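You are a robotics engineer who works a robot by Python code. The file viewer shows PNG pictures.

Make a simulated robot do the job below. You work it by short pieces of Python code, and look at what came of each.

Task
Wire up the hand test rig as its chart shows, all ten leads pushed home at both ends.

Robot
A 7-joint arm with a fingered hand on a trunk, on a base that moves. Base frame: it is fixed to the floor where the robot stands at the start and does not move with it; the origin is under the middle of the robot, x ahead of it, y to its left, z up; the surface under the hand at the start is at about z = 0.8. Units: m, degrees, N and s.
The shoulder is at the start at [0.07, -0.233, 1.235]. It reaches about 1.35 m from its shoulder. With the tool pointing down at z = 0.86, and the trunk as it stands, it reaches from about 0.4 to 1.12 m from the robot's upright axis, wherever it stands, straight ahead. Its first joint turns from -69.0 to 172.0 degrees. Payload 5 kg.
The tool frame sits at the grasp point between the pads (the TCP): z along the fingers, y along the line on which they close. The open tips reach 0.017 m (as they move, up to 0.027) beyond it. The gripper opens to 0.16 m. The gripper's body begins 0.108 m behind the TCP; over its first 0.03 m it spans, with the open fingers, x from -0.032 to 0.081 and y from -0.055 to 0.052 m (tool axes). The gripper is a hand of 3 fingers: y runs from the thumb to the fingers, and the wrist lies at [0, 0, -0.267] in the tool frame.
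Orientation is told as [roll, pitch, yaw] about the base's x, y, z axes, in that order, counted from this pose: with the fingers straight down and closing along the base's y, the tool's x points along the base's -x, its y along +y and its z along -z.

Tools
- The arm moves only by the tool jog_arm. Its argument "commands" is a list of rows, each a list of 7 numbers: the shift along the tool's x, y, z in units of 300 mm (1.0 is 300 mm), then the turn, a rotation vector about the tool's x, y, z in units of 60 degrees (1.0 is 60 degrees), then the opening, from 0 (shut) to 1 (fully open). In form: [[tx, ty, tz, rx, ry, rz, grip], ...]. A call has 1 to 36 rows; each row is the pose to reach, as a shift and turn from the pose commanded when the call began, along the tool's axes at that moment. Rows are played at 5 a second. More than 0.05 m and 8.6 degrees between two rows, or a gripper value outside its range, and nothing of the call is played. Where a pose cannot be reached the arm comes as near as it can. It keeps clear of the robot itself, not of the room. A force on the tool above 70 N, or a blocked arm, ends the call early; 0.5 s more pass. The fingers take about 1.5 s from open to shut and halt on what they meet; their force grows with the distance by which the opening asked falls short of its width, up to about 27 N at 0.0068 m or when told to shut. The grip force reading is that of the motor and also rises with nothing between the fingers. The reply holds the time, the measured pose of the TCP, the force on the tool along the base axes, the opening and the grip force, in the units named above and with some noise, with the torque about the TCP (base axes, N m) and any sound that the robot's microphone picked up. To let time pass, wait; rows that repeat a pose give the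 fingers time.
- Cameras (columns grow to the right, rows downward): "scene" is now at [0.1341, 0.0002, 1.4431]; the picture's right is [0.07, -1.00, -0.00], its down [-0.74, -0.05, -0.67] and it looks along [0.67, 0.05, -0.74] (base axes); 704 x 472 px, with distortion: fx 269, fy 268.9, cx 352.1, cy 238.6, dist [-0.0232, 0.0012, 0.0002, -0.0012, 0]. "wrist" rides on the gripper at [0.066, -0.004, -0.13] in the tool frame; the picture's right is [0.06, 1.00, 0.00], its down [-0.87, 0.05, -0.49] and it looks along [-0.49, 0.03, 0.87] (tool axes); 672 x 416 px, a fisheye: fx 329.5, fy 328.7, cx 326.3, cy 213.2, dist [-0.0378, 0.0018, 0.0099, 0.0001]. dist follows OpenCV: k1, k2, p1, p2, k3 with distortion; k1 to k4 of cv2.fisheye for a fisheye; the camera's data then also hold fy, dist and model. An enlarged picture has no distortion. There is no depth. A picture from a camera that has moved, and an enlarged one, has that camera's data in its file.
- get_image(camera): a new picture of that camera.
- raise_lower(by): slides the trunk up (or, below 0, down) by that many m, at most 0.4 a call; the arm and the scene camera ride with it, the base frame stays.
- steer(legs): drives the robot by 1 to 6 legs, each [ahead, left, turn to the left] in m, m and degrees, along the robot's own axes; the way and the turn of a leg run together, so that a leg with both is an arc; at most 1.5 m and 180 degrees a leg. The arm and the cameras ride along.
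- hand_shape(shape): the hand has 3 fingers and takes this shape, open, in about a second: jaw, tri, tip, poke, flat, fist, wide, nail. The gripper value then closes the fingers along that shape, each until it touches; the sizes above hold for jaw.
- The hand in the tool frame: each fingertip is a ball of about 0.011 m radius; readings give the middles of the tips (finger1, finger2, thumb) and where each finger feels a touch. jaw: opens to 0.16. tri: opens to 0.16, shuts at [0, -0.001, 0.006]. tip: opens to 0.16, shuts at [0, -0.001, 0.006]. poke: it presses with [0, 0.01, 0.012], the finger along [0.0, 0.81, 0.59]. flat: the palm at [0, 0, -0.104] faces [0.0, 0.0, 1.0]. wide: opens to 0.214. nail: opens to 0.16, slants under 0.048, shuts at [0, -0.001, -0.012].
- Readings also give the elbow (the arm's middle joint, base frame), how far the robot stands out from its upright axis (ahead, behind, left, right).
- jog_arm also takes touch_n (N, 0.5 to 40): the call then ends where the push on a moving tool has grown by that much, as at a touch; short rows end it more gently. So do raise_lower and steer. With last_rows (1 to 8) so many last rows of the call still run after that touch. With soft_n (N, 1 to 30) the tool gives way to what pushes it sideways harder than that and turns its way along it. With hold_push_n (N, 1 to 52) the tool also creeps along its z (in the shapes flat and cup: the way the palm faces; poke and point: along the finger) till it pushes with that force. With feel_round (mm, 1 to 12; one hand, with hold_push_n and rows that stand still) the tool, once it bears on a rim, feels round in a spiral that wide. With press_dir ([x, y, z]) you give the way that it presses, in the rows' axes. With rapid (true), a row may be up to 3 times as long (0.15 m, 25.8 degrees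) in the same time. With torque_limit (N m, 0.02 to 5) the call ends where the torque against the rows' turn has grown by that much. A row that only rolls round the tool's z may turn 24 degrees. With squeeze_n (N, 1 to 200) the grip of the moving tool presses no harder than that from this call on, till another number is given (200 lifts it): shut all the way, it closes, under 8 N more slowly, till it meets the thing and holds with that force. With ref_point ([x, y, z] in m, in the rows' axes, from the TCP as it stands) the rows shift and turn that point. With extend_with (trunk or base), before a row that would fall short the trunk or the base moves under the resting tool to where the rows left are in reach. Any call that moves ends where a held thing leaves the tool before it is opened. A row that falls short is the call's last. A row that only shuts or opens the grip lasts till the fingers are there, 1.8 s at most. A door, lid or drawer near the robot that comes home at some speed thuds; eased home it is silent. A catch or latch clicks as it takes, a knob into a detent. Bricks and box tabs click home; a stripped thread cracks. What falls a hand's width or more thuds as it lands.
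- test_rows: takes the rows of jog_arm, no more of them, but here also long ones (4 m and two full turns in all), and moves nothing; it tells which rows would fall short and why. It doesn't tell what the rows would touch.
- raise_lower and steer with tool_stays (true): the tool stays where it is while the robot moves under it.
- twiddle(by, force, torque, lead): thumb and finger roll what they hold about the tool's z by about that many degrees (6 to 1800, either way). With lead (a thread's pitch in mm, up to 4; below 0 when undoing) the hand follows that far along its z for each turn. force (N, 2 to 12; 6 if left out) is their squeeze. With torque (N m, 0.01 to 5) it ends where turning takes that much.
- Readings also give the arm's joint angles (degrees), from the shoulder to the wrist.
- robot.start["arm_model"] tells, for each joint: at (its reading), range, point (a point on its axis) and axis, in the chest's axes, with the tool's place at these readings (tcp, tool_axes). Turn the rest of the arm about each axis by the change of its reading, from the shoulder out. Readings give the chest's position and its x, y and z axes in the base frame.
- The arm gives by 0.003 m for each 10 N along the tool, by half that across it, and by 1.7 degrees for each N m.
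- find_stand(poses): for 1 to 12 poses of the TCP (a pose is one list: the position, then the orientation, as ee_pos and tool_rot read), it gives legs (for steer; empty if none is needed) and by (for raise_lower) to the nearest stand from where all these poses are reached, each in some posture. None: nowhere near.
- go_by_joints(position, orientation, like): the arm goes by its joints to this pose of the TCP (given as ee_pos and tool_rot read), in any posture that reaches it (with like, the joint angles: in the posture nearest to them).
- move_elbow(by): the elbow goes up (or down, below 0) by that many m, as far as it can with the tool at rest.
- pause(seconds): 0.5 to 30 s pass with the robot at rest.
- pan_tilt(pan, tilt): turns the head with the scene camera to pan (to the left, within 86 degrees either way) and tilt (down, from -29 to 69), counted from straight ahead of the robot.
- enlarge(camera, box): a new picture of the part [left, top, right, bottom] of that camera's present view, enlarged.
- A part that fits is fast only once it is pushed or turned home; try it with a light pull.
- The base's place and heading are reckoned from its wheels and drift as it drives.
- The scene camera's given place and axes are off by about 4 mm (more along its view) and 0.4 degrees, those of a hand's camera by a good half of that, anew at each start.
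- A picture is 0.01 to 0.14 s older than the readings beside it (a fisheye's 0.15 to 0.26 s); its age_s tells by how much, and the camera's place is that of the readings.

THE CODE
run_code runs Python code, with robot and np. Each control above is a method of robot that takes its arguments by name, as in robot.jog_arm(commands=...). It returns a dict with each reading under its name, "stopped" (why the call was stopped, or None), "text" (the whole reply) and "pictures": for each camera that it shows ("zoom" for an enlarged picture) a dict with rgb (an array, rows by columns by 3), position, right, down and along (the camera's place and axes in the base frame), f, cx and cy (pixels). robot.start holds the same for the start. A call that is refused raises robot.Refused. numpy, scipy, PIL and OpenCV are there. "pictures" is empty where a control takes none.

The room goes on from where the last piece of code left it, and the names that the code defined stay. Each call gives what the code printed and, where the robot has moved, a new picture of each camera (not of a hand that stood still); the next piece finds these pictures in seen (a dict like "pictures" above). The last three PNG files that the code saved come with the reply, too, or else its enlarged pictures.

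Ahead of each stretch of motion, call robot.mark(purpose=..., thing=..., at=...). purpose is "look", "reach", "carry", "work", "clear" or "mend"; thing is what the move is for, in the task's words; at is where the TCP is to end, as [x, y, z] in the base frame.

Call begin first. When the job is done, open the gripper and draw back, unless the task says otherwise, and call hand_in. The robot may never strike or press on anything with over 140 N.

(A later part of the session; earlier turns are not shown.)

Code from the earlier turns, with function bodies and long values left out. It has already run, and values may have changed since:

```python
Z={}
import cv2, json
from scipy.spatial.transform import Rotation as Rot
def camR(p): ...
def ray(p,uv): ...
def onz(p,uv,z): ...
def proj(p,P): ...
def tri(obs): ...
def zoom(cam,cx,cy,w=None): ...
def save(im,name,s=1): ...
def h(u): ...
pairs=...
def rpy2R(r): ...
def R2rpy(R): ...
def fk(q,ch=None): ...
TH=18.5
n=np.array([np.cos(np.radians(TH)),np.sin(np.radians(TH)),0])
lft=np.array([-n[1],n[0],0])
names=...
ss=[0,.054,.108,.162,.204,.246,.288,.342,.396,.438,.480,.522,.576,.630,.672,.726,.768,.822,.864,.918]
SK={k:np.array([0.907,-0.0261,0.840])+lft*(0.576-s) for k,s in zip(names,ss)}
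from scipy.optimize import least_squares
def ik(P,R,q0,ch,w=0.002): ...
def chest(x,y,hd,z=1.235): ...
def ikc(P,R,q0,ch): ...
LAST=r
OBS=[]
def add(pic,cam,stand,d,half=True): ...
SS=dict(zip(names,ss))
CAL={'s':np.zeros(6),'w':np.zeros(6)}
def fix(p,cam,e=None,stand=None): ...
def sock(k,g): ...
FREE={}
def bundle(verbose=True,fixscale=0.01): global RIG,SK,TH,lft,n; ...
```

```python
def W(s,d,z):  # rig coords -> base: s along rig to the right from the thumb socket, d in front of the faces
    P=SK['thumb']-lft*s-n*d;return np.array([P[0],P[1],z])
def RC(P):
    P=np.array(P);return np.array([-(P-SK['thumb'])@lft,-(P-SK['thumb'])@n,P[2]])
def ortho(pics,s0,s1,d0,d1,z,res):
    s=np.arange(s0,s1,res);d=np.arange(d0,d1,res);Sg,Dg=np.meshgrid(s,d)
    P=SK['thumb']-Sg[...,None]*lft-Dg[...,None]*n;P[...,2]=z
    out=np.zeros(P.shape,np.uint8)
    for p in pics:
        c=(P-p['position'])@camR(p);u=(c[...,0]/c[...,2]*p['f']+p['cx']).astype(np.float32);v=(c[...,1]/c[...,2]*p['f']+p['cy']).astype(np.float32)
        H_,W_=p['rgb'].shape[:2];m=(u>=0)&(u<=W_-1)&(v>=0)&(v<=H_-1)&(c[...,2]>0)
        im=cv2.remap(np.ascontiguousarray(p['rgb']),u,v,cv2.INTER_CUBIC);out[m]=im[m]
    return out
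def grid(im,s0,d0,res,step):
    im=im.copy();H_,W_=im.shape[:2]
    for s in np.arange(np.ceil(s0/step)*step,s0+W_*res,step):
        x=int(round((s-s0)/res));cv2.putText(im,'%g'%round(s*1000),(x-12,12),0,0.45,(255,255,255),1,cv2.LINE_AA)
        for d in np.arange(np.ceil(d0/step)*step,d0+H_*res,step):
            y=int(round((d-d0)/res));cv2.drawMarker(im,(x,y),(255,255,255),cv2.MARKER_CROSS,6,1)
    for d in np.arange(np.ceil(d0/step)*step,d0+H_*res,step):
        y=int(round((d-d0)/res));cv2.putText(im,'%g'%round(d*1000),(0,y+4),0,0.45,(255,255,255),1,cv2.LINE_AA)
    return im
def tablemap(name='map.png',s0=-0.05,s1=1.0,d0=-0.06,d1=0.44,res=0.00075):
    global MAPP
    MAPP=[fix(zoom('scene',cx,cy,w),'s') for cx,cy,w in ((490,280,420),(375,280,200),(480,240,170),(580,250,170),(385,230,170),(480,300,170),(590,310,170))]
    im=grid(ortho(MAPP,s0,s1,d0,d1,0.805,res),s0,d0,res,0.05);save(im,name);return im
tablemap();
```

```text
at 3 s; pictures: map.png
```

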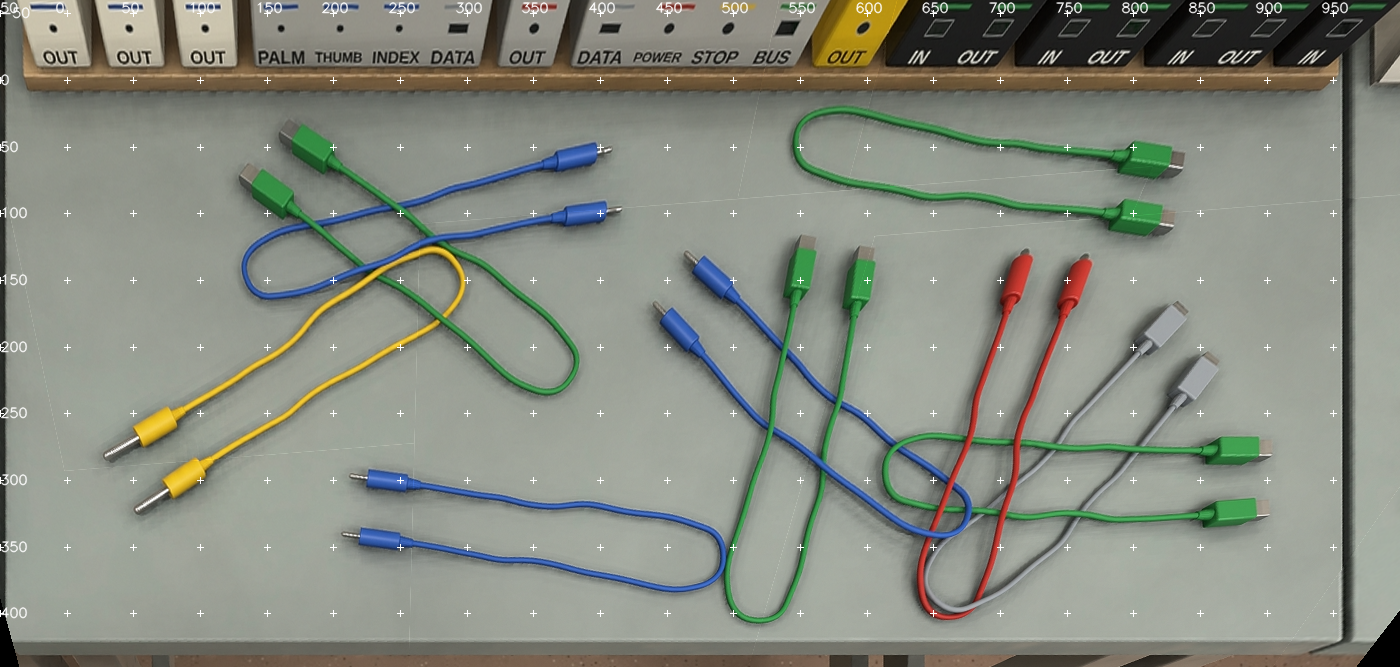

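```python
from scipy.spatial.transform import Slerp
from scipy.interpolate import PchipInterpolator
def cur(r=None):
    r=r or LAST
    return np.array(r['ee_pos'],float),rpy2R(r['tool_rot'])
def mkrows(Ps,Rs,Gs,P0=None,Rr=None):
    if P0 is None: P0,Rr=cur()
    return [list(map(float,np.r_[Rr.T@(P-P0)/0.3,np.degrees(Rot.from_matrix(Rr.T@R).as_rotvec())/60,np.clip(g,0,1)])) for P,R,g in zip(Ps,Rs,Gs)]
def T(yaw,lean=0,roll=0): return rpy2R([roll,-lean,yaw])
def test(wps):
    return robot.test_rows(commands=mkrows([w[0] for w in wps],[w[1] for w in wps],[0.2]*len(wps)))['text']
print(test([(W(.811,.06,.92),T(-30,10)),(W(.811,.06,.82),T(-81,15)),(W(.918,.03,.84),T(TH,15))]))
print(test([(W(.5,.1,.92),T(TH,10)),(W(0,.02,.84),T(TH,15))]))
print(test([(W(.5,.1,.92),T(TH+40,10)),(W(.08,.3,.82),T(138,15))]))
```

```text
every row is in reach
fingertips at the last pose, as now bent (base frame): [[0.939, -0.283, 0.832], [0.967, -0.274, 0.839], [1.007, -0.452, 0.836]]
would fall short: row 2 (row 2: joint 1, 2 at its end (1 is at the shoulder); short by 0.326 m and 3.0 degrees; another posture of the arm reaches the last pose; with extend_with the robot looks for a place from which the rows are in reach)
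fingertips at the last pose, as now bent (base frame): [[0.674, 0.596, 0.832], [0.702, 0.605, 0.839], [0.742, 0.427, 0.837]]
would fall short: row 2 (row 2: joint 1, 2 at its end (1 is at the shoulder); short by 0.174 m and 29.0 degrees; another posture of the arm reaches the last pose; with extend_with the robot looks for a place from which the rows are in reach)
fingertips at the last pose, as now bent (base frame): [[0.419, 0.279, 0.812], [0.398, 0.298, 0.82], [0.531, 0.424, 0.817]]
at 3 s; pictures: scene, wrist
```

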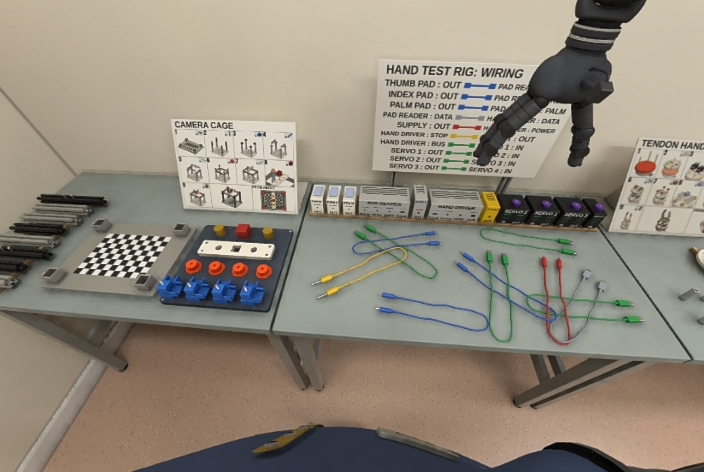

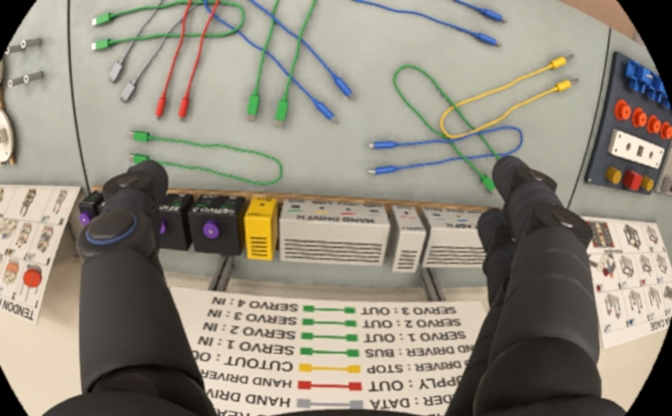

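```python
ch=LAST;q0=np.array(LAST['joint angles'])
Pt=W(.79,.16,1.03);Rt=T(-45,10)
qt,e,a=ikc(Pt,Rt,[103,66,-119,84,-74,7,100],ch);print(qt,e,a)
for t in np.linspace(0,1,9):
    p,R,pts,_=fk(q0+(qt-q0)*t,ch);print(RC(p),R2rpy(R).round(0),RC(pts[3]),RC(pts[4]))
```

```text
[ 146.403    66.6148 -144.7279  108.925   -83.9974    8.076    95.8479] 2.232577876980017e-05 0.007028267623508889
[0.4777 0.1893 1.1743] [-0. -0. 18.] [0.7035 0.551  1.6761] [0.4544 0.2468 1.5125]
[0.6751 0.2214 1.2278] [ 5. -9. -8.] [0.7922 0.7119 1.6455] [0.6427 0.3229 1.5581]
[0.8078 0.2848 1.1969] [ 16.  -8. -29.] [0.8661 0.8269 1.5495] [0.7959 0.4076 1.5243]
[0.8558 0.3167 1.1057] [ 23.   1. -41.] [0.9214 0.871  1.4233] [0.8889 0.4464 1.4318]
[0.8303 0.2989 1.0091] [ 25.  10. -45.] [0.956  0.8422 1.3093] [0.9135 0.4191 1.3324]
[0.7686 0.2526 0.9466] [ 23.  15. -44.] [0.9701 0.7615 1.2439] [0.881  0.3461 1.272 ]
[0.7189 0.2052 0.9286] [ 17.  13. -41.] [0.9659 0.6652 1.2459] [0.8172 0.2667 1.2675]
[0.7208 0.1705 0.9541] [  8.   4. -41.] [0.9461 0.5926 1.3122] [0.7552 0.212  1.3095]
[0.79 0.16 1.03] [  0. -10. -45.] [0.9139 0.5754 1.4203] [0.7238 0.1962 1.3824]
at 3 s; pictures: none, as the robot has not moved
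```

```python
def chz(dz):
    return {'chest position':np.array(LAST['chest position'])+[0,0,dz],'chest axes':LAST['chest axes']}
cases=[('thumb',W(0,.02,.84),TH),('thumbHi',W(0,.05,.92),TH),('s4in',W(.918,.02,.84),TH),('s4Hi',W(.918,.05,.92),TH),('G3a',W(.811,.06,.81),-81),('G3aHi',W(.811,.06,.92),-81),('B2a',W(.384,.057,.81),-65),('Yb',W(.088,.3,.81),138),('B1',W(.235,.345,.81),97),('G4b',W(.87,.325,.81),-70),('G1b',W(.15,.085,.81),76)]
for dz in (0,0.12):
  print('dz',dz)
  for lean in (0,20):
    for k,P,yw in cases:
        q,e,a=ikc(P,T(yw,lean),[100,40,-115,95,-60,0,np.clip(80-(yw-18),-100,150)],chz(dz));print(lean,k,q.round(0),round(e,4),round(a,1),RC(fk(q,chz(dz))[2][3]).round(2))
```

```text
dz 0
0 thumb [ 105.   -1. -118.   81.  -64.   19.   83.] 0.0 0.0 [0.36 0.19 1.36]
0 thumbHi [ 113.    0. -118.   88.  -63.   24.   88.] 0.0 0.0 [0.37 0.21 1.43]
0 s4in [ 106.   60. -124.   67.  -74.   15.    7.] 0.0 0.0 [0.88 0.44 1.3 ]
0 s4Hi [ 118.   63. -131.   73.  -79.   16.    8.] 0.0 0.0 [0.89 0.47 1.35]
0 G3a [ 104.   64. -119.   85.  -74.    7.  119.] 0.0 0.0 [0.9  0.46 1.28]
0 G3aHi [ 119.   62. -129.   87.  -78.   14.  120.] 0.0 0.0 [0.89 0.48 1.35]
0 B2a [ 104.   37. -119.  104.  -68.    6.  148.] 0.0 0.0 [0.72 0.28 1.33]
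0 Yb [ 106.    8. -117.  124.  -61.    1.   -8.] 0.0 0.0 [0.45 0.19 1.38]
0 B1 [ 107.   22. -121.  138.  -62.   -6.   30.] 0.0 0.0 [0.59 0.22 1.37]
0 G4b [  7. 100. -26. 113. -69.   2. 108.] 0.0 0.0 [0.96 0.71 1.32]
0 G1b [ 105.   15. -119.  101.  -62.    9.   27.] 0.0 0.0 [0.52 0.2  1.36]
20 thumb [ 105.    1. -116.   94.  -64.   -7.   93.] 0.0 0.0 [0.38 0.19 1.36]
20 thumbHi [ 113.    1. -116.  100.  -64.   -1.   98.] 0.0 0.0 [0.38 0.22 1.44]
20 s4in [ 87.  76. -93.  84. -64.  -3.   7.] 0.0 0.0 [0.94 0.57 1.22]
20 s4Hi [ 99.  80. -98.  89. -71.  -2.   9.] 0.0 0.0 [0.95 0.6  1.25]
20 G3a [ 109.   54. -131.   89.  -78.   -4.  131.] 0.0 0.0 [0.85 0.4  1.32]
20 G3aHi [ 123.   52. -140.   92.  -80.    4.  131.] 0.0 0.0 [0.84 0.41 1.41]
20 B2a [ 110.   21. -132.  103.  -72.    4.  159.] 0.0 0.0 [0.58 0.22 1.39]
20 Yb [  94.   24. -107.  123.  -56.    3.  -23.] 0.0 0.0 [0.6  0.21 1.26]
20 B1 [  92.   44. -108.  142.  -59.  -17.   12.] 0.0 0.0 [0.77 0.31 1.24]
20 G4b [-26. 117.  -9. 122. -58. -13. 126.] 0.0 0.0 [0.91 0.59 1.45]
20 G1b [  93.   30. -105.  111.  -57.  -10.   20.] 0.0 0.0 [0.66 0.23 1.25]
dz 0.12
0 thumb [  94.   -1. -117.   76.  -65.   10.   79.] 0.0 0.0 [0.36 0.18 1.37]
0 thumbHi [ 102.   -0. -117.   85.  -64.   14.   86.] 0.0 0.0 [0.37 0.18 1.45]
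0 s4in [  90.   60. -113.   63.  -69.   10.    5.] 0.0 0.0 [0.87 0.42 1.34]
0 s4Hi [ 101.   64. -119.   72.  -73.   11.    8.] 0.0 0.0 [0.9  0.46 1.39]
0 G3a [  87.   63. -109.   80.  -68.    2.  117.] 0.0 0.0 [0.89 0.45 1.33]
0 G3aHi [ 102.   64. -118.   85.  -73.    7.  119.] 0.0 0.0 [0.9  0.46 1.4 ]
0 B2a [  90.   37. -114.   98.  -66.   -3.  144.] 0.0 0.0 [0.71 0.27 1.34]
0 Yb [  93.    7. -119.  118.  -62.  -10.  -13.] 0.0 0.0 [0.44 0.18 1.37]
0 B1 [  93.   23. -123.  131.  -63.  -18.   24.] 0.0 0.0 [0.59 0.21 1.36]
0 G4b [ 11.  90. -35. 107. -67.  -7. 103.] 0.0 0.0 [0.97 0.7  1.34]
0 G1b [  93.   15. -118.   96.  -63.    0.   22.] 0.0 0.0 [0.52 0.19 1.37]
20 thumb [  92.    2. -114.   89.  -65.  -18.   87.] 0.0 0.0 [0.39 0.18 1.36]
20 thumbHi [ 102.    1. -116.   97.  -65.  -11.   96.] 0.0 0.0 [0.38 0.18 1.45]
20 s4in [ 68.  74. -82.  80. -56.  -5.   4.] 0.0 0.0 [0.94 0.55 1.29]
20 s4Hi [ 77.  79. -86.  87. -61.  -5.   7.] 0.0 0.0 [0.95 0.59 1.33]
20 G3a [  93.   54. -121.   83.  -74.  -11.  129.] 0.0 0.0 [0.84 0.38 1.35]
20 G3aHi [ 108.   54. -131.   89.  -77.   -4.  131.] 0.0 0.0 [0.85 0.39 1.44]
20 B2a [  97.   21. -128.   97.  -72.   -5.  157.] 0.0 0.0 [0.58 0.2  1.4 ]
20 Yb [  82.   24. -108.  117.  -57.   -6.  -32.] 0.0 0.0 [0.6  0.22 1.27]
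20 B1 [  72.   45. -103.  134.  -58.  -28.   -2.] 0.0 0.0 [0.78 0.34 1.22]
20 G4b [ 67.  85. -92. 114. -77. -30. 118.] 0.0 0.0 [0.96 0.66 1.32]
20 G1b [  79.   30. -101.  105.  -56.  -18.   10.] 0.0 0.0 [0.66 0.24 1.25]
at 3 s; pictures: none, as the robot has not moved
```

```python
def show(r):
    P,R=cur(r)
    print('t',r['time_s'],'rig',RC(P).round(4),'rpy',r['tool_rot'],'F(s,-d,z)',np.round([-np.dot(r['ft_force'],lft),np.dot(r['ft_force'],n),r['ft_force'][2]],1),'T',r['torque'],'gap',r['finger_gap'],'gf',r['grasp_force'],'q',np.round(r['joint angles']).astype(int).tolist(),'stop',r['stopped'])
    known=('time_s','ee_pos','tool_rot','ft_force','torque','finger_gap','grasp_force','shape','joint angles','elbow','trunk travel','robot x','stands out','chest','head pan')
    for l in r['text'].split('\n'):
        if not l.startswith(known): print('   ',l)
def jog(rows,quiet=False,**kw):
    global LAST
    LAST=robot.jog_arm(commands=rows,**kw)
    if not quiet: show(LAST)
    return LAST
GRIP=1.0
def path(wps,v=0.04,w=7.5,ease=True,nmin=2):
    """smooth rows through waypoints (P,R,gap[m] or None)"""
    P0,Rr=cur();Ps=[P0]+[np.array(x[0]) for x in wps];Rs=[Rr]+[x[1] for x in wps];Gs=[GRIP]
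    for x in wps: Gs.append(Gs[-1] if len(x)<3 or x[2] is None else x[2]/0.16)
    E=np.array([R2rpy(R) for R in Rs])
    for i in range(len(E)):
        if E[i,2]<-130: E[i,2]+=360
    c=[0]
    for i in range(1,len(Ps)):
        c.append(c[-1]+max(np.linalg.norm(Ps[i]-Ps[i-1])/v,np.linalg.norm(E[i]-E[i-1])/w,abs(Gs[i]-Gs[i-1])/0.13,1e-3))
    f=PchipInterpolator(c,np.c_[np.array(Ps),E,Gs])
    N=max(nmin,int(np.ceil(c[-1]+(1 if ease else 0))))
    while True:
        t=np.arange(N+1)/N
        if ease and N>2:
            vel=np.minimum(1,np.minimum(np.arange(N)+1,N-np.arange(N))/2.0);t=np.r_[0,np.cumsum(vel)]/vel.sum()
        X=f(np.clip(t*c[-1],0,c[-1]));RR=[rpy2R(x[3:6]) for x in X]
        dp=np.linalg.norm(np.diff(X[:,:3],axis=0),axis=1).max();da=max(np.degrees(Rot.from_matrix(RR[i].T@RR[i+1]).magnitude()) for i in range(N))
        if dp<0.048 and da<8.4: break
        N+=1
    return mkrows(X[1:,:3],RR[1:],X[1:,6])
def go(wps,v=0.04,w=7.5,ease=True,hold=0,nmin=2,**kw):
    global GRIP
    rows=path(wps,v,w,ease,nmin);rows+= [rows[-1]]*hold
    assert len(rows)<=36,len(rows)
    r=jog(rows,**kw);GRIP=rows[-1][6];return r
Pt=W(.80,.15,.99);Rt=T(-55,5)
robot.mark(purpose='reach',thing='green lead plug',at=list(W(.811,.06,.82)))
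LAST=robot.go_by_joints(position=list(Pt),orientation=list(R2rpy(Rt)),like=[115,64,-125,95,-76,7,100]);show(LAST)
Z['c1']=zoom('wrist',336,208,330);save(Z['c1'],'c1.png',1)
```

```text
t 16.2 rig [0.799  0.1498 0.9907] rpy [-0.2, -5.0, -55.1] F(s,-d,z) [ 0.1 -0.1  0.3] T [0.02, 0.05, 0.02] gap 0.16 gf 0.0 q [139, 68, -140, 105, -84, 10, 103] stop None
    fingertips: [[0.0146, 0.0903, 0.0054], [-0.015, 0.0904, 0.0057], [0.0001, -0.092, 0.0054]]
at 16 s; pictures: scene, wrist, c1.png
```

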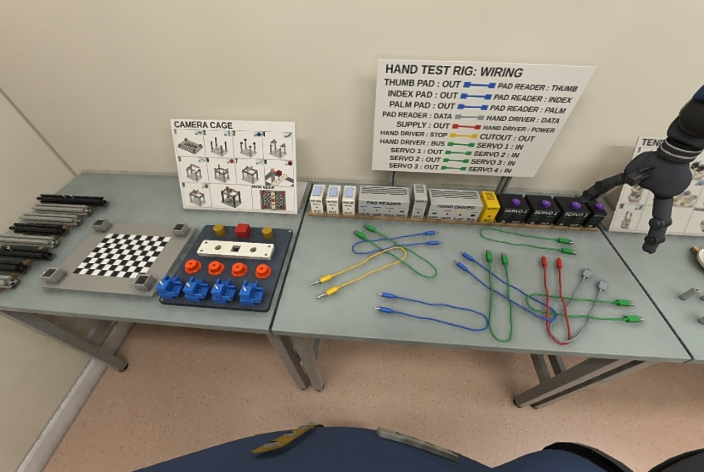

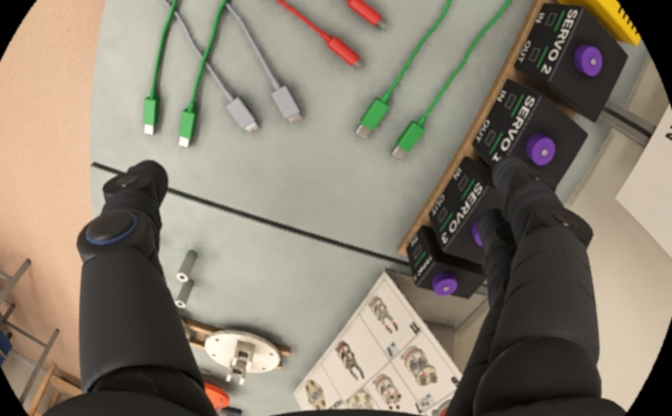

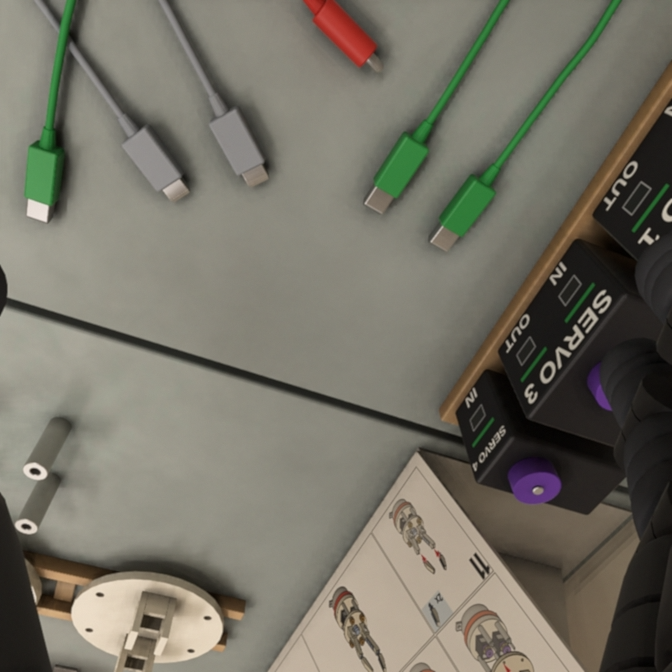

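```python
def planeview(p,O,ex,ey,hw,hh,res):
    xs=np.arange(-round(hw/res),round(hw/res)+1)*res;ys=np.arange(-round(hh/res),round(hh/res)+1)*res
    X,Y=np.meshgrid(xs,ys);P=O+X[...,None]*ex+Y[...,None]*ey
    c=(P-p['position'])@camR(p);u=(c[...,0]/c[...,2]*p['f']+p['cx']).astype(np.float32);v=(c[...,1]/c[...,2]*p['f']+p['cy']).astype(np.float32)
    return cv2.remap(np.ascontiguousarray(p['rgb']),u,v,cv2.INTER_CUBIC)
UP=np.array([0,0,1.])
def zoomat(cam,P,size):
    """enlarge round world point P so that about size m is seen"""
    full=fix(robot.get_image(camera=cam)['pictures'][cam],cam[0])
    uv=proj(full,P);dist=np.linalg.norm(P-full['position']);w=size/dist*full['f']
    Wd,Hd=(704,472) if cam=='scene' else (672,416)
    b=[int(max(0,uv[0]-w/2)),int(max(0,uv[1]-w/2)),int(min(Wd,uv[0]+w/2)),int(min(Hd,uv[1]+w/2))]
    return robot.enlarge(camera=cam,box=b)['pictures']['zoom']
def face(p,k,cam='w',hw=0.016,res=0.0001):
    return planeview(fix(p,cam),SK[k],-lft,-UP,hw,hw,res)
ims=[];FP={}
for k in ['s2in','s2out','s1in','s1out','s3in','s3out','s4in']:
    FP[k]=zoomat('wrist',SK[k],0.07);im=face(FP[k],k);cv2.drawMarker(im,(160,160),(255,0,0),cv2.MARKER_CROSS,20,1);ims.append(im)
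ims.append(ims[0]*0)
save(np.vstack([np.hstack(ims[:4]),np.hstack(ims[4:])]),'faces.png')
```

```text
at 16 s; pictures: faces.png
```

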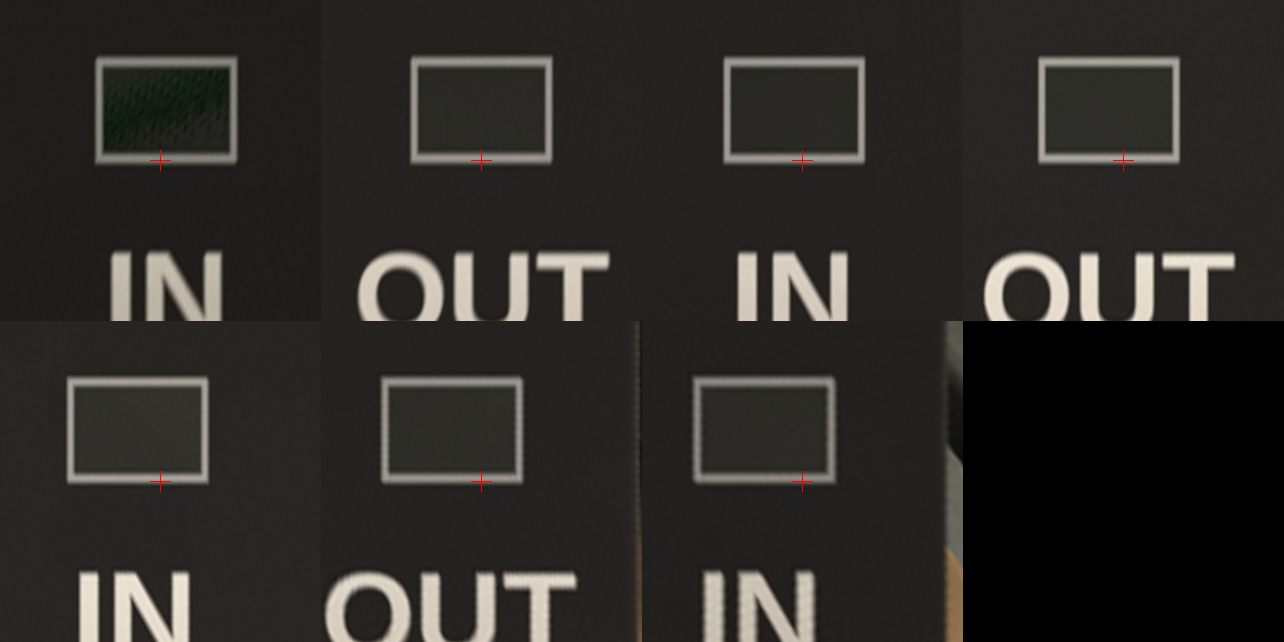

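```python
def sockkind(k):
    if k[0]=='s' and k[1].isdigit(): return 'blk'
    return {'bus':'rect','rdata':'usb','ddata':'usb','supply':'r55','power':'r55','stop':'r63','cutout':'r63'}.get(k,'r35')
def findsock(p,k,cam='w',hw=0.016):
    im=face(p,k,cam,hw);g=cv2.cvtColor(im,cv2.COLOR_RGB2GRAY).astype(np.float32);kind=sockkind(k)
    if kind=='blk':
        t=np.zeros((141,171),np.float32);t[17:124,14:157]=1;t[26:115,22:149]=0
    elif kind=='rect':
        t=np.ones((141,171),np.float32);t[26:115,22:149]=0
    elif kind=='usb':
        t=np.ones((101,171),np.float32);t[24:77,22:149]=0
    else:
        r_={'r35':21,'r55':31,'r63':35}[kind];t=np.ones((101,101),np.float32);cv2.circle(t,(50,50),r_,0,-1)
    t=cv2.GaussianBlur(t,(0,0),1.5);m=cv2.matchTemplate(g,t,cv2.TM_CCOEFF_NORMED);_,sc,_,loc=cv2.minMaxLoc(m)
    c=np.array(loc)+[t.shape[1]//2,t.shape[0]//2];off=(c-im.shape[0]//2)*0.0001
    P=SK[k]-lft*off[0]-UP*off[1]
    im=im.copy();cv2.drawMarker(im,tuple(map(int,c)),(255,0,0),cv2.MARKER_CROSS,20,1)
    return proj(fix(p,cam),P),sc,off*[1000,-1000],im
def addsock(p,k,cam='w',thr=0.75):
    uv,sc,off,im=findsock(p,k,cam);print(k,'score %.2f'%sc,'off(s,z) mm',off)
    if sc>thr:
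        q={a:b for a,b in p.items() if a!='rgb'};OBS.append((q,cam,1,k,uv))
    return im
for k in FP: addsock(FP[k],k)
ims=[];KP={}
for k in ['k1','k2','k4','gA','gB','red1','red2']:
    KP[k]=zoomat('wrist',FREE[k],0.05);im=planeview(fix(KP[k],'w'),FREE[k],-lft,-n,0.016,0.016,0.0001);cv2.drawMarker(im,(160,160),(255,255,0),cv2.MARKER_CROSS,20,1);ims.append(im)
ims.append(ims[0]*0)
save(np.vstack([np.hstack(ims[:4]),np.hstack(ims[4:])]),'faces.png')
```

```text
s2in score 0.98 off(s,z) mm [0.6 5. ]
s2out score 0.97 off(s,z) mm [0. 5.]
s1in score 0.97 off(s,z) mm [-0.8  5. ]
s1out score 0.97 off(s,z) mm [-1.5  5. ]
s3in score 0.96 off(s,z) mm [-2.3  5.1]
s3out score 0.96 off(s,z) mm [-2.9  5.1]
s4in score 0.96 off(s,z) mm [-3.8  5.1]
at 16 s; pictures: faces.png
```

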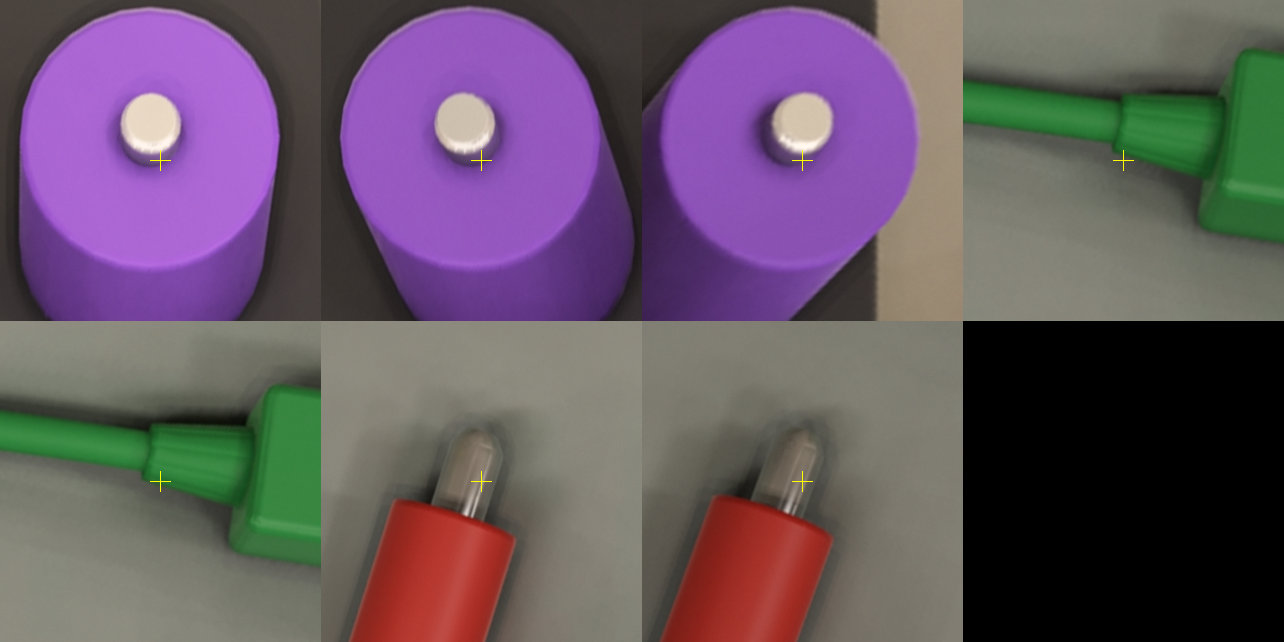

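```python
for k,c in dict(k1=(151,122),k2=(465-321,122),k4=(803-642,122),gA=(1119-963,123),gB=(148,452-321)).items():
    P=FREE[k]-lft*(c[0]-160)*1e-4-n*(c[1]-160)*1e-4
    OBS.append(({a:b for a,b in KP[k].items() if a!='rgb'},'w',1,k,proj(fix(KP[k],'w'),P)))
bundle()
def dirv(yaw): return np.array([np.cos(np.radians(yaw)),np.sin(np.radians(yaw)),0])
def topview(P,yaw,z,cam='wrist',hw=0.04,hh=0.025,res=0.0001,size=0.11):
    p=fix(zoomat(cam,np.array([P[0],P[1],z]),size),cam[0]);a=dirv(yaw)
    im=planeview(p,np.array([P[0],P[1],z]),a,np.cross(a,UP),hw,hh,res)
    return p,im
p,im=topview(W(.811,.06,0),-81,0.813);cv2.drawMarker(im,(400,250),(255,255,0),cv2.MARKER_CROSS,20,1);save(im,'top.png');print(RC(p['position']))
```

```text
rig [ 0.9073 -0.0302  0.8415] 17.47441749857865 0.9935179505564391 sd [0.0009 0.0011 0.0026 0.0025 0.002 ]
scene [ 0.0049 -0.0019 -0.0045 -0.0006 -0.0006 -0.0027] [0.0012 0.0021 0.0022 0.0017 0.0017 0.0019]
wrist [-0.0013  0.0004  0.0033  0.0007 -0.0034 -0.0011] [0.0008 0.0013 0.0021 0.001  0.0017 0.0022]
stand [ 0.0006  0.0014 -0.0009]
rms mm [0.133  0.1339] worst [(np.float64(0.39), 's1in', 's'), (np.float64(0.46), 'gA', 's'), (np.float64(0.46), 'gB', 's'), (np.float64(0.78), 'gA', 'w')]
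{'b2a': array([0.8074, 0.1121, 0.8074]), 'b2b': array([0.7671, 0.0918, 0.8075]), 'gA': array([ 0.915 , -0.2452,  0.8085]), 'gB': array([ 0.872 , -0.2517,  0.8083]), 'k1': array([ 0.9827, -0.1847,  0.8912]), 'k2': array([ 0.9539, -0.0936,  0.8913]), 'k3': array([ 1.0114, -0.2757,  0.8911]), 'k4': array([ 1.034 , -0.347 ,  0.8911]), 'red1': array([ 0.8252, -0.2049,  0.8095]), 'red2': array([ 0.8349, -0.2482,  0.8096])}
[0.7273 0.1775 1.1116]
at 16 s; pictures: top.png
```

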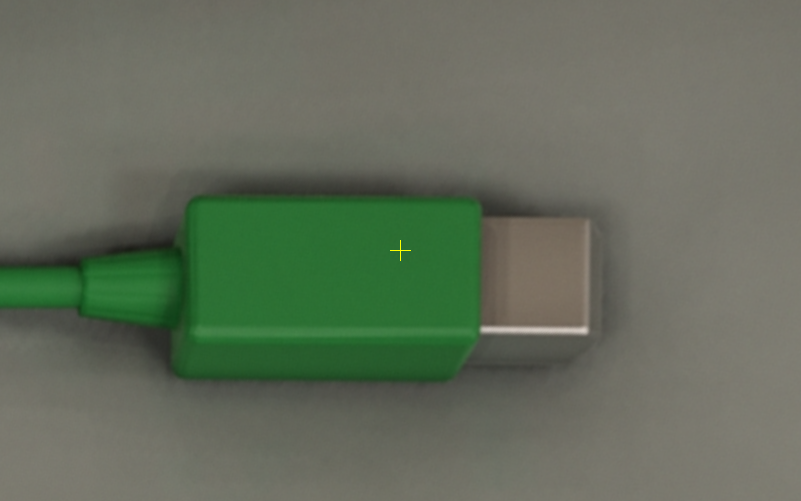

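```python
yaw=-81.0;Pg=W(.811,.06,0.807)-0.0065*dirv(yaw)+0.0015*np.cross(dirv(yaw),UP)
r=go([(Pg+[0,0,0.085],T(yaw,5),0.026)])
Z['h1']=zoomat('scene',cur()[0]+[0,0,0.03],0.3);save(Z['h1'],'h1.png',1)
Z['h2']=zoom('wrist',336,208,330);save(Z['h2'],'h2.png',1)
```

```text
t 18.3 rig [0.8058 0.0605 0.8926] rpy [0.2, -4.7, -81.0] F(s,-d,z) [0.  0.4 0.1] T [0.01, -0.02, 0.0] gap 0.0556 gf 0.0 q [122, 59, -137, 90, -74, 11, 125] stop None
    fingertips: [[0.0154, 0.0322, -0.0109], [-0.0152, 0.0318, -0.0102], [0.0004, -0.049, 0.004]]
    joints allow a turn about the tool's z of: [50.0, -290.0]
at 19 s; pictures: scene, wrist, h1.png, h2.png
```

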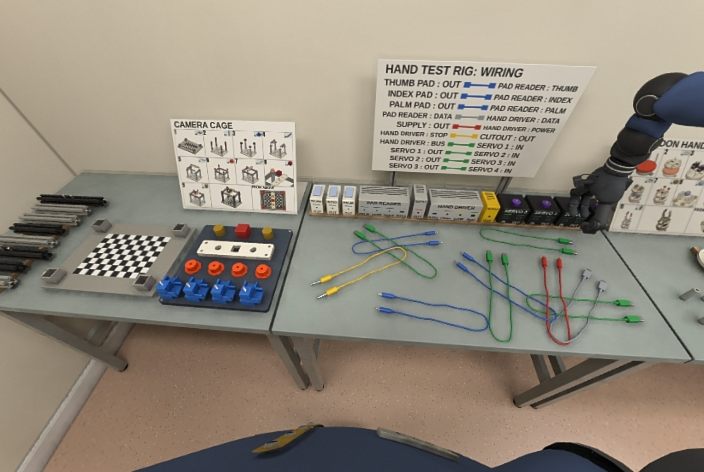

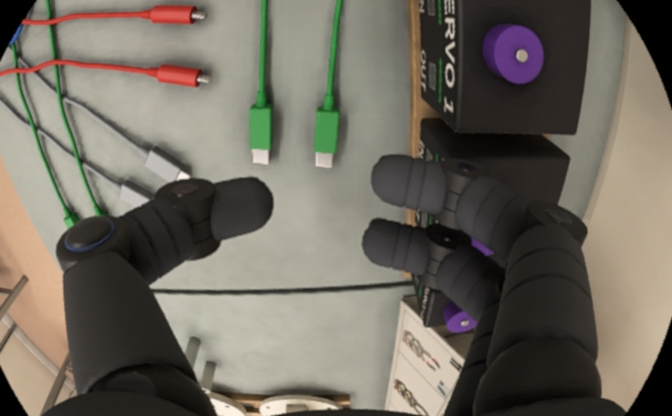

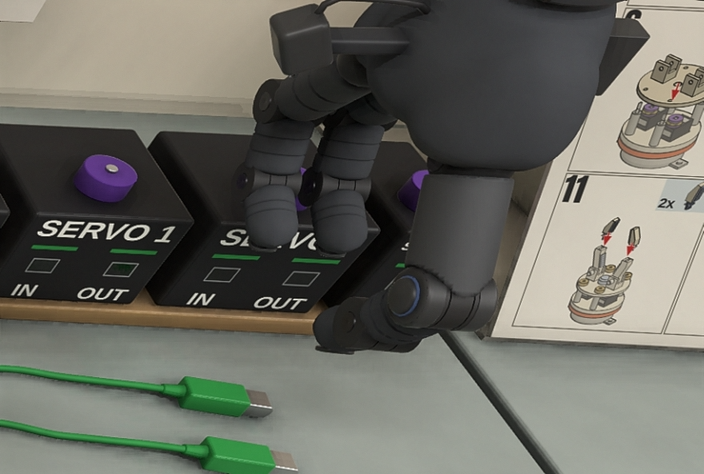

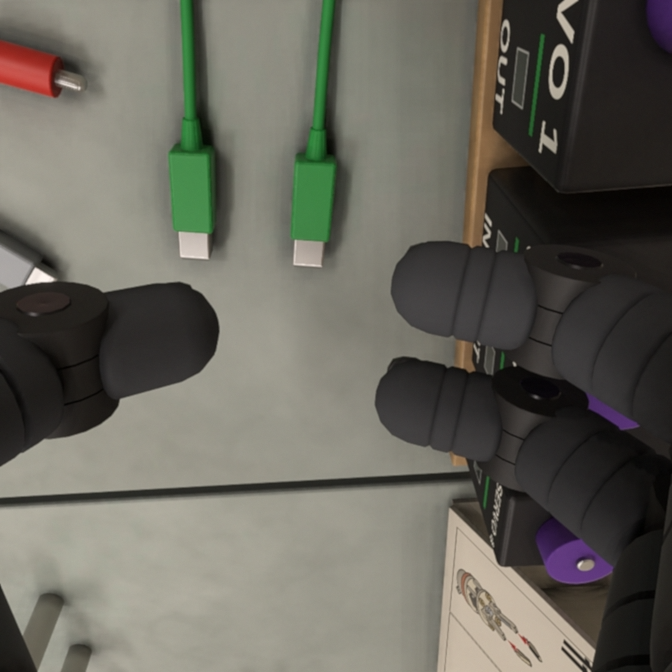

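```python
r=robot.get_image(camera='wrist');print(r['text']);print(r.keys())
print(LAST['text'])
t=robot.test_rows(commands=[[0,0,0,0,0,0,0.026/0.16]]);print(t['text'])
Z['h3']=zoomat('scene',cur()[0],0.16);save(Z['h3'],'h3.png',2)
save(r['pictures']['wrist'],'h4.png',2)
```

```text
taken
dict_keys(['stopped', 'text', 'taken', 'pictures'])
time_s: 18.3
ee_pos: [0.9197, -0.2711, 0.8926]
tool_rot: [0.2, -4.7, -81.0]
ft_force: [0.4, 0.1, 0.1]
torque: [0.01, -0.02, 0.0]
finger_gap: 0.0556
grasp_force: 0.0
shape: nail
fingertips: [[0.0154, 0.0322, -0.0109], [-0.0152, 0.0318, -0.0102], [0.0004, -0.049, 0.004]]
joint angles: [122.3, 59.2, -137.2, 90.5, -73.8, 11.3, 125.3]
elbow: [0.5583, -0.4536, 1.375]
joints allow a turn about the tool's z of: [50.0, -290.0]
trunk travel left (down, up): [-0.625, 0.315]
robot x, y, heading: [0.0135, 0.1117, 17.9]
stands out: [0.841, 0.28, 0.28, 0.805]
chest position: [0.0221, 0.1049, 1.2335]
chest axes: [[0.9527, 0.304, -0.0039], [-0.304, 0.9527, 0.0059], [0.0056, -0.0044, 1.0]]
head pan, tilt: [4.3, 47.8]
every row is in reach
fingertips at the last pose, as now bent (base frame): [[0.941, -0.251, 0.902], [0.945, -0.28, 0.905], [0.89, -0.274, 0.905]]
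at 19 s; pictures: scene, wrist, h3.png, h4.png
```

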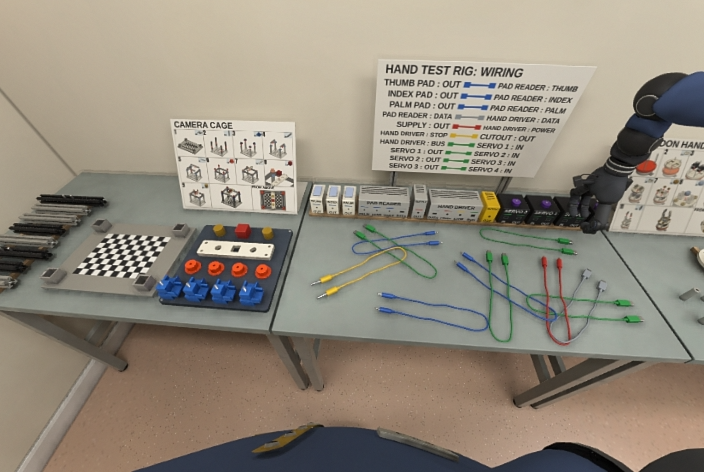

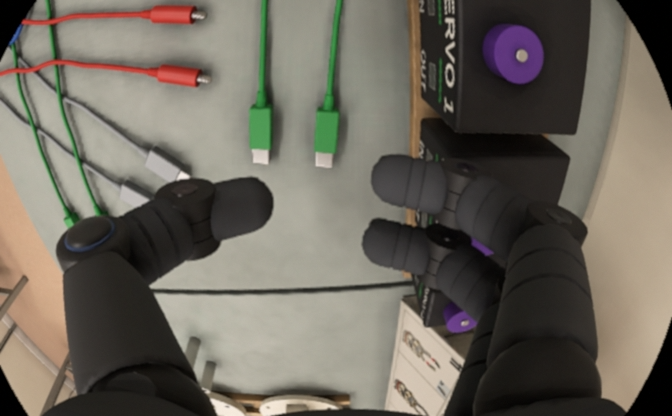

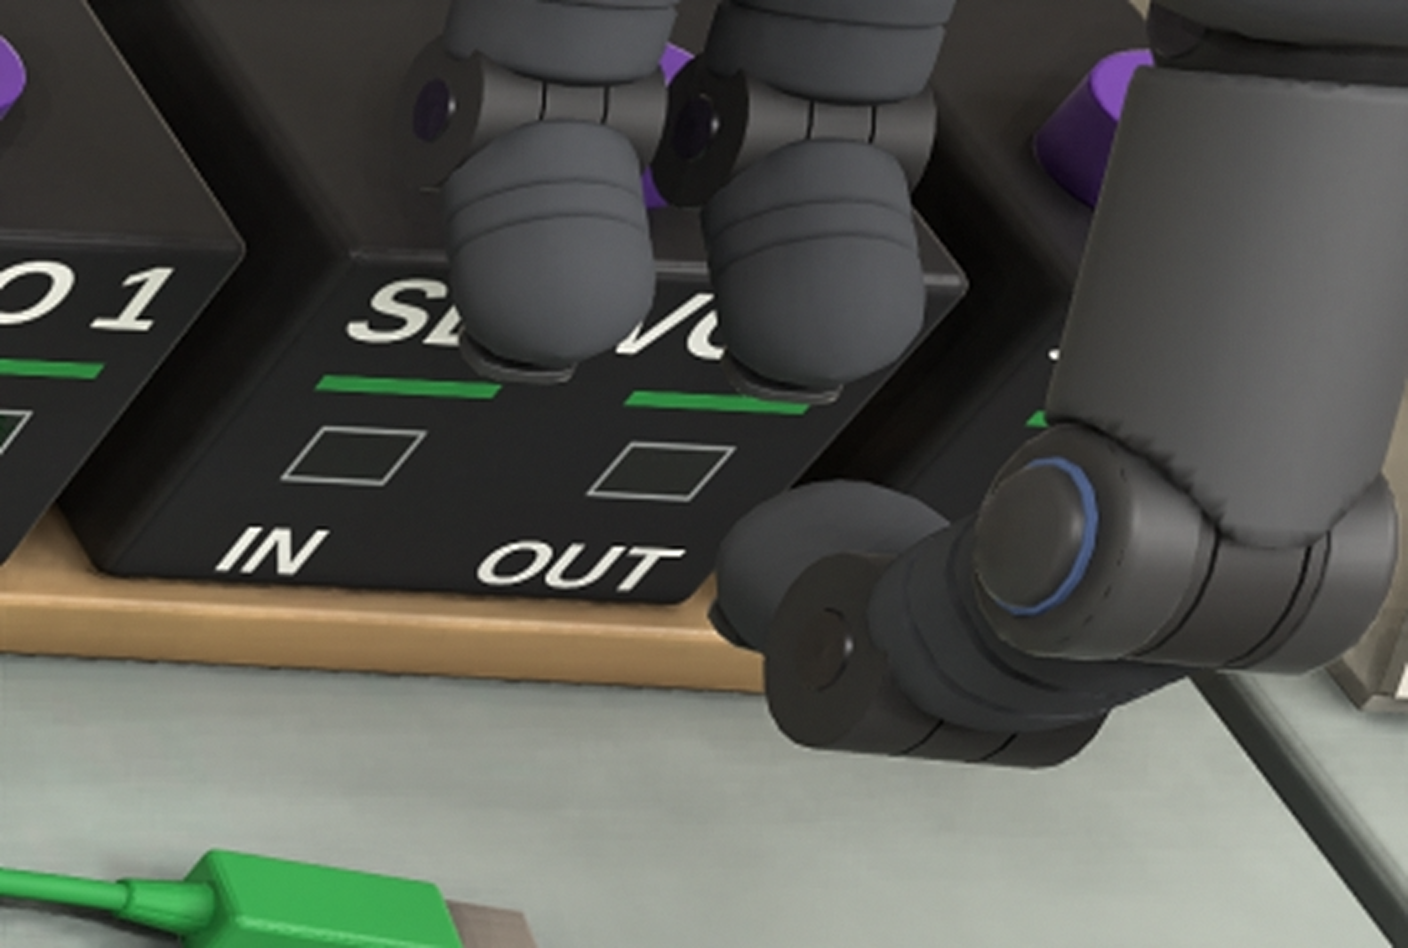

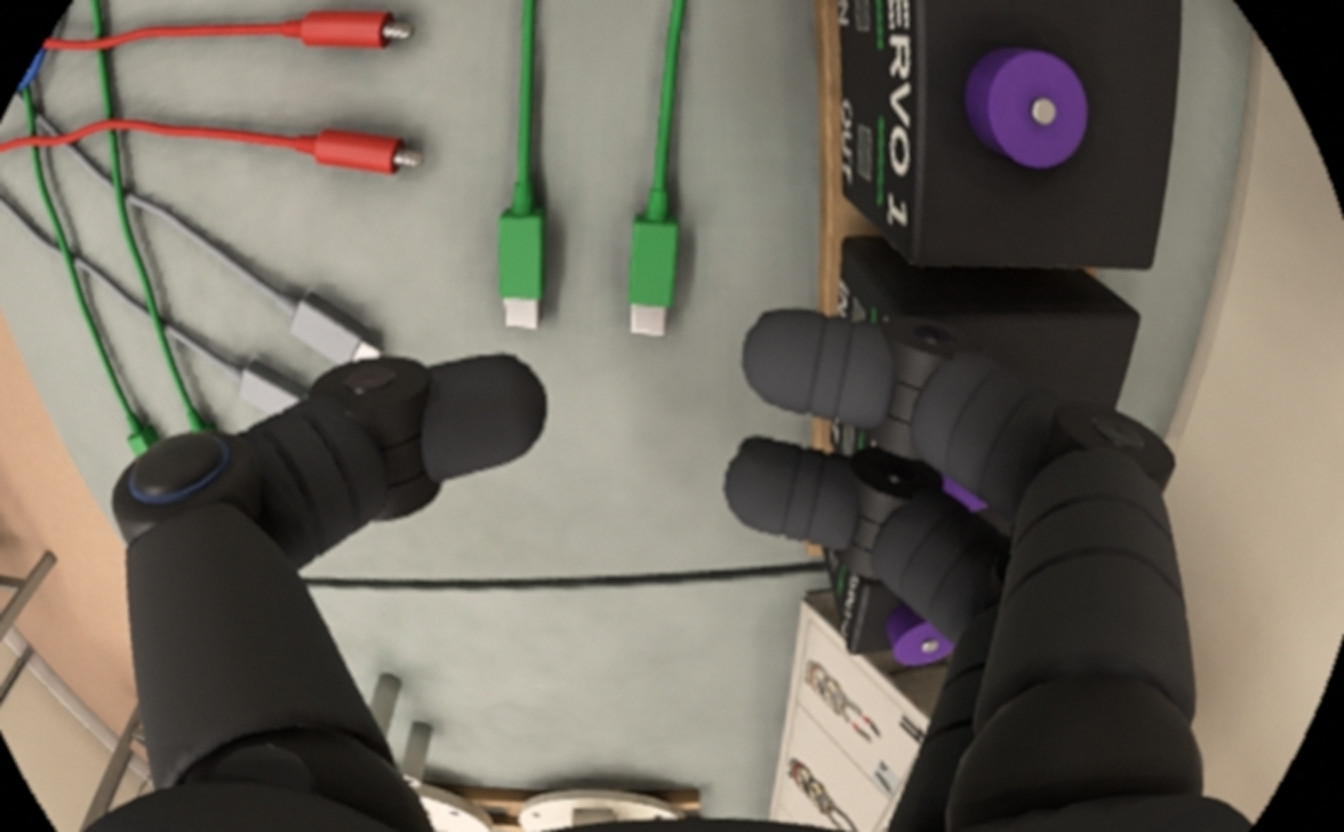

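```python
def toolcam(p,r=None):
    """camera data in the tool frame (nominal mount + calibration)"""
    q=fix(p,'w');P,R=cur(r);Rc=R.T@camR(q)
    q=dict(q);q.update(position=R.T@(q['position']-P),right=Rc[:,0],down=Rc[:,1],along=Rc[:,2]);return q
tc=toolcam(Z['h2']);print(tc['position'],camR(tc).T)
def onx(p,uv,x):
    d=ray(p,uv);return p['position']+d*(x-p['position'][0])/d[0]
print('f1 tip',onx(tc,(437,288),0.015),'f2 tip',onx(tc,(417,402),-0.015),'thumb tip',onx(tc,(172,330),0))
print('f1 dip cap',onx(tc,(580,261),0.027),'f2',onx(tc,(540,390),-0.003),'thumb dip',onx(tc,(43,303),0.013))
tw=toolcam(seen['wrist'])
print('f1 pip',onx(tw,(560,217),0.029),'thumb pip',onx(tw,(89,234),0.016),'f1 dip',onx(tw,(465,168),0.027),'th dip',onx(tw,(186,189),0.013))
sc=fix(Z['h1'],'s');P,R=cur()
for nm,a,b in (('f1 pip',(266,100),(560,217)),('thumb pip',(402,295),(89,234)),('f1 dip',(249,180),(465,168)),('th dip',(347,322),(186,189))):
    X,res=tri([(sc,a),(fix(seen['wrist'],'w'),b)]);print(nm,R.T@(X-P),res)
```

```text
[ 0.064  -0.0037 -0.1256] [[ 0.0639  0.998   0.0009]
 [-0.8686  0.056  -0.4923]
 [-0.4914  0.0307  0.8704]]
f1 tip [ 0.015   0.0268 -0.0093] f2 tip [-0.015   0.027  -0.0097] thumb tip [ 0.     -0.0319 -0.0077]
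f1 dip cap [ 0.027   0.0505 -0.0203] f2 [-0.003   0.0505 -0.0201] thumb dip [ 0.013  -0.0528 -0.0237]
f1 pip [ 0.029   0.0675 -0.058 ] thumb pip [ 0.016  -0.0709 -0.0611] f1 dip [ 0.027   0.0491 -0.0209] th dip [ 0.013  -0.0523 -0.023 ]
f1 pip [ 0.0316  0.0642 -0.062 ] [0.001 0.001]
thumb pip [ 0.0155 -0.072  -0.0599] [0.0003 0.0003]
f1 dip [ 0.0286  0.0464 -0.026 ] [0.0002 0.0002]
th dip [ 0.0132 -0.0521 -0.0233] [0.0001 0.0001]
at 19 s; pictures: none, as the robot has not moved
```

```python
P,R=cur()
Z['n1']=zoomat('wrist',P+R@[0,0.02,-0.008],0.06);Z['n2']=zoomat('wrist',P+R@[0,-0.02,-0.008],0.05)
save(np.hstack([Z['n1']['rgb'],Z['n2']['rgb']]),'n.png')
ims=[]
for k in ['s1in','s1out']:
    ims.append(addsock(zoomat('wrist',SK[k],0.07),k))
for k in ['k1','k4','gA','gB']:
    KP[k]=zoomat('wrist',FREE[k],0.05);im=planeview(fix(KP[k],'w'),FREE[k],-lft,-n,0.016,0.016,0.0001);cv2.drawMarker(im,(160,160),(255,255,0),cv2.MARKER_CROSS,20,1);ims.append(im)
save(np.vstack([np.hstack(ims[:3]),np.hstack(ims[3:])]),'faces.png')
p,im=topview(Pg,-81,0.813);cv2.drawMarker(im,(400,250),(255,255,0),cv2.MARKER_CROSS,20,1);save(im,'top.png');print(RC(p['position']))
```

```text
s1in score 0.88 off(s,z) mm [ 1.8 -0.5]
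s1out score 0.85 off(s,z) mm [ 1.3 -0.5]
[0.732  0.0537 1.0125]
at 19 s; pictures: n.png, faces.png, top.png
```

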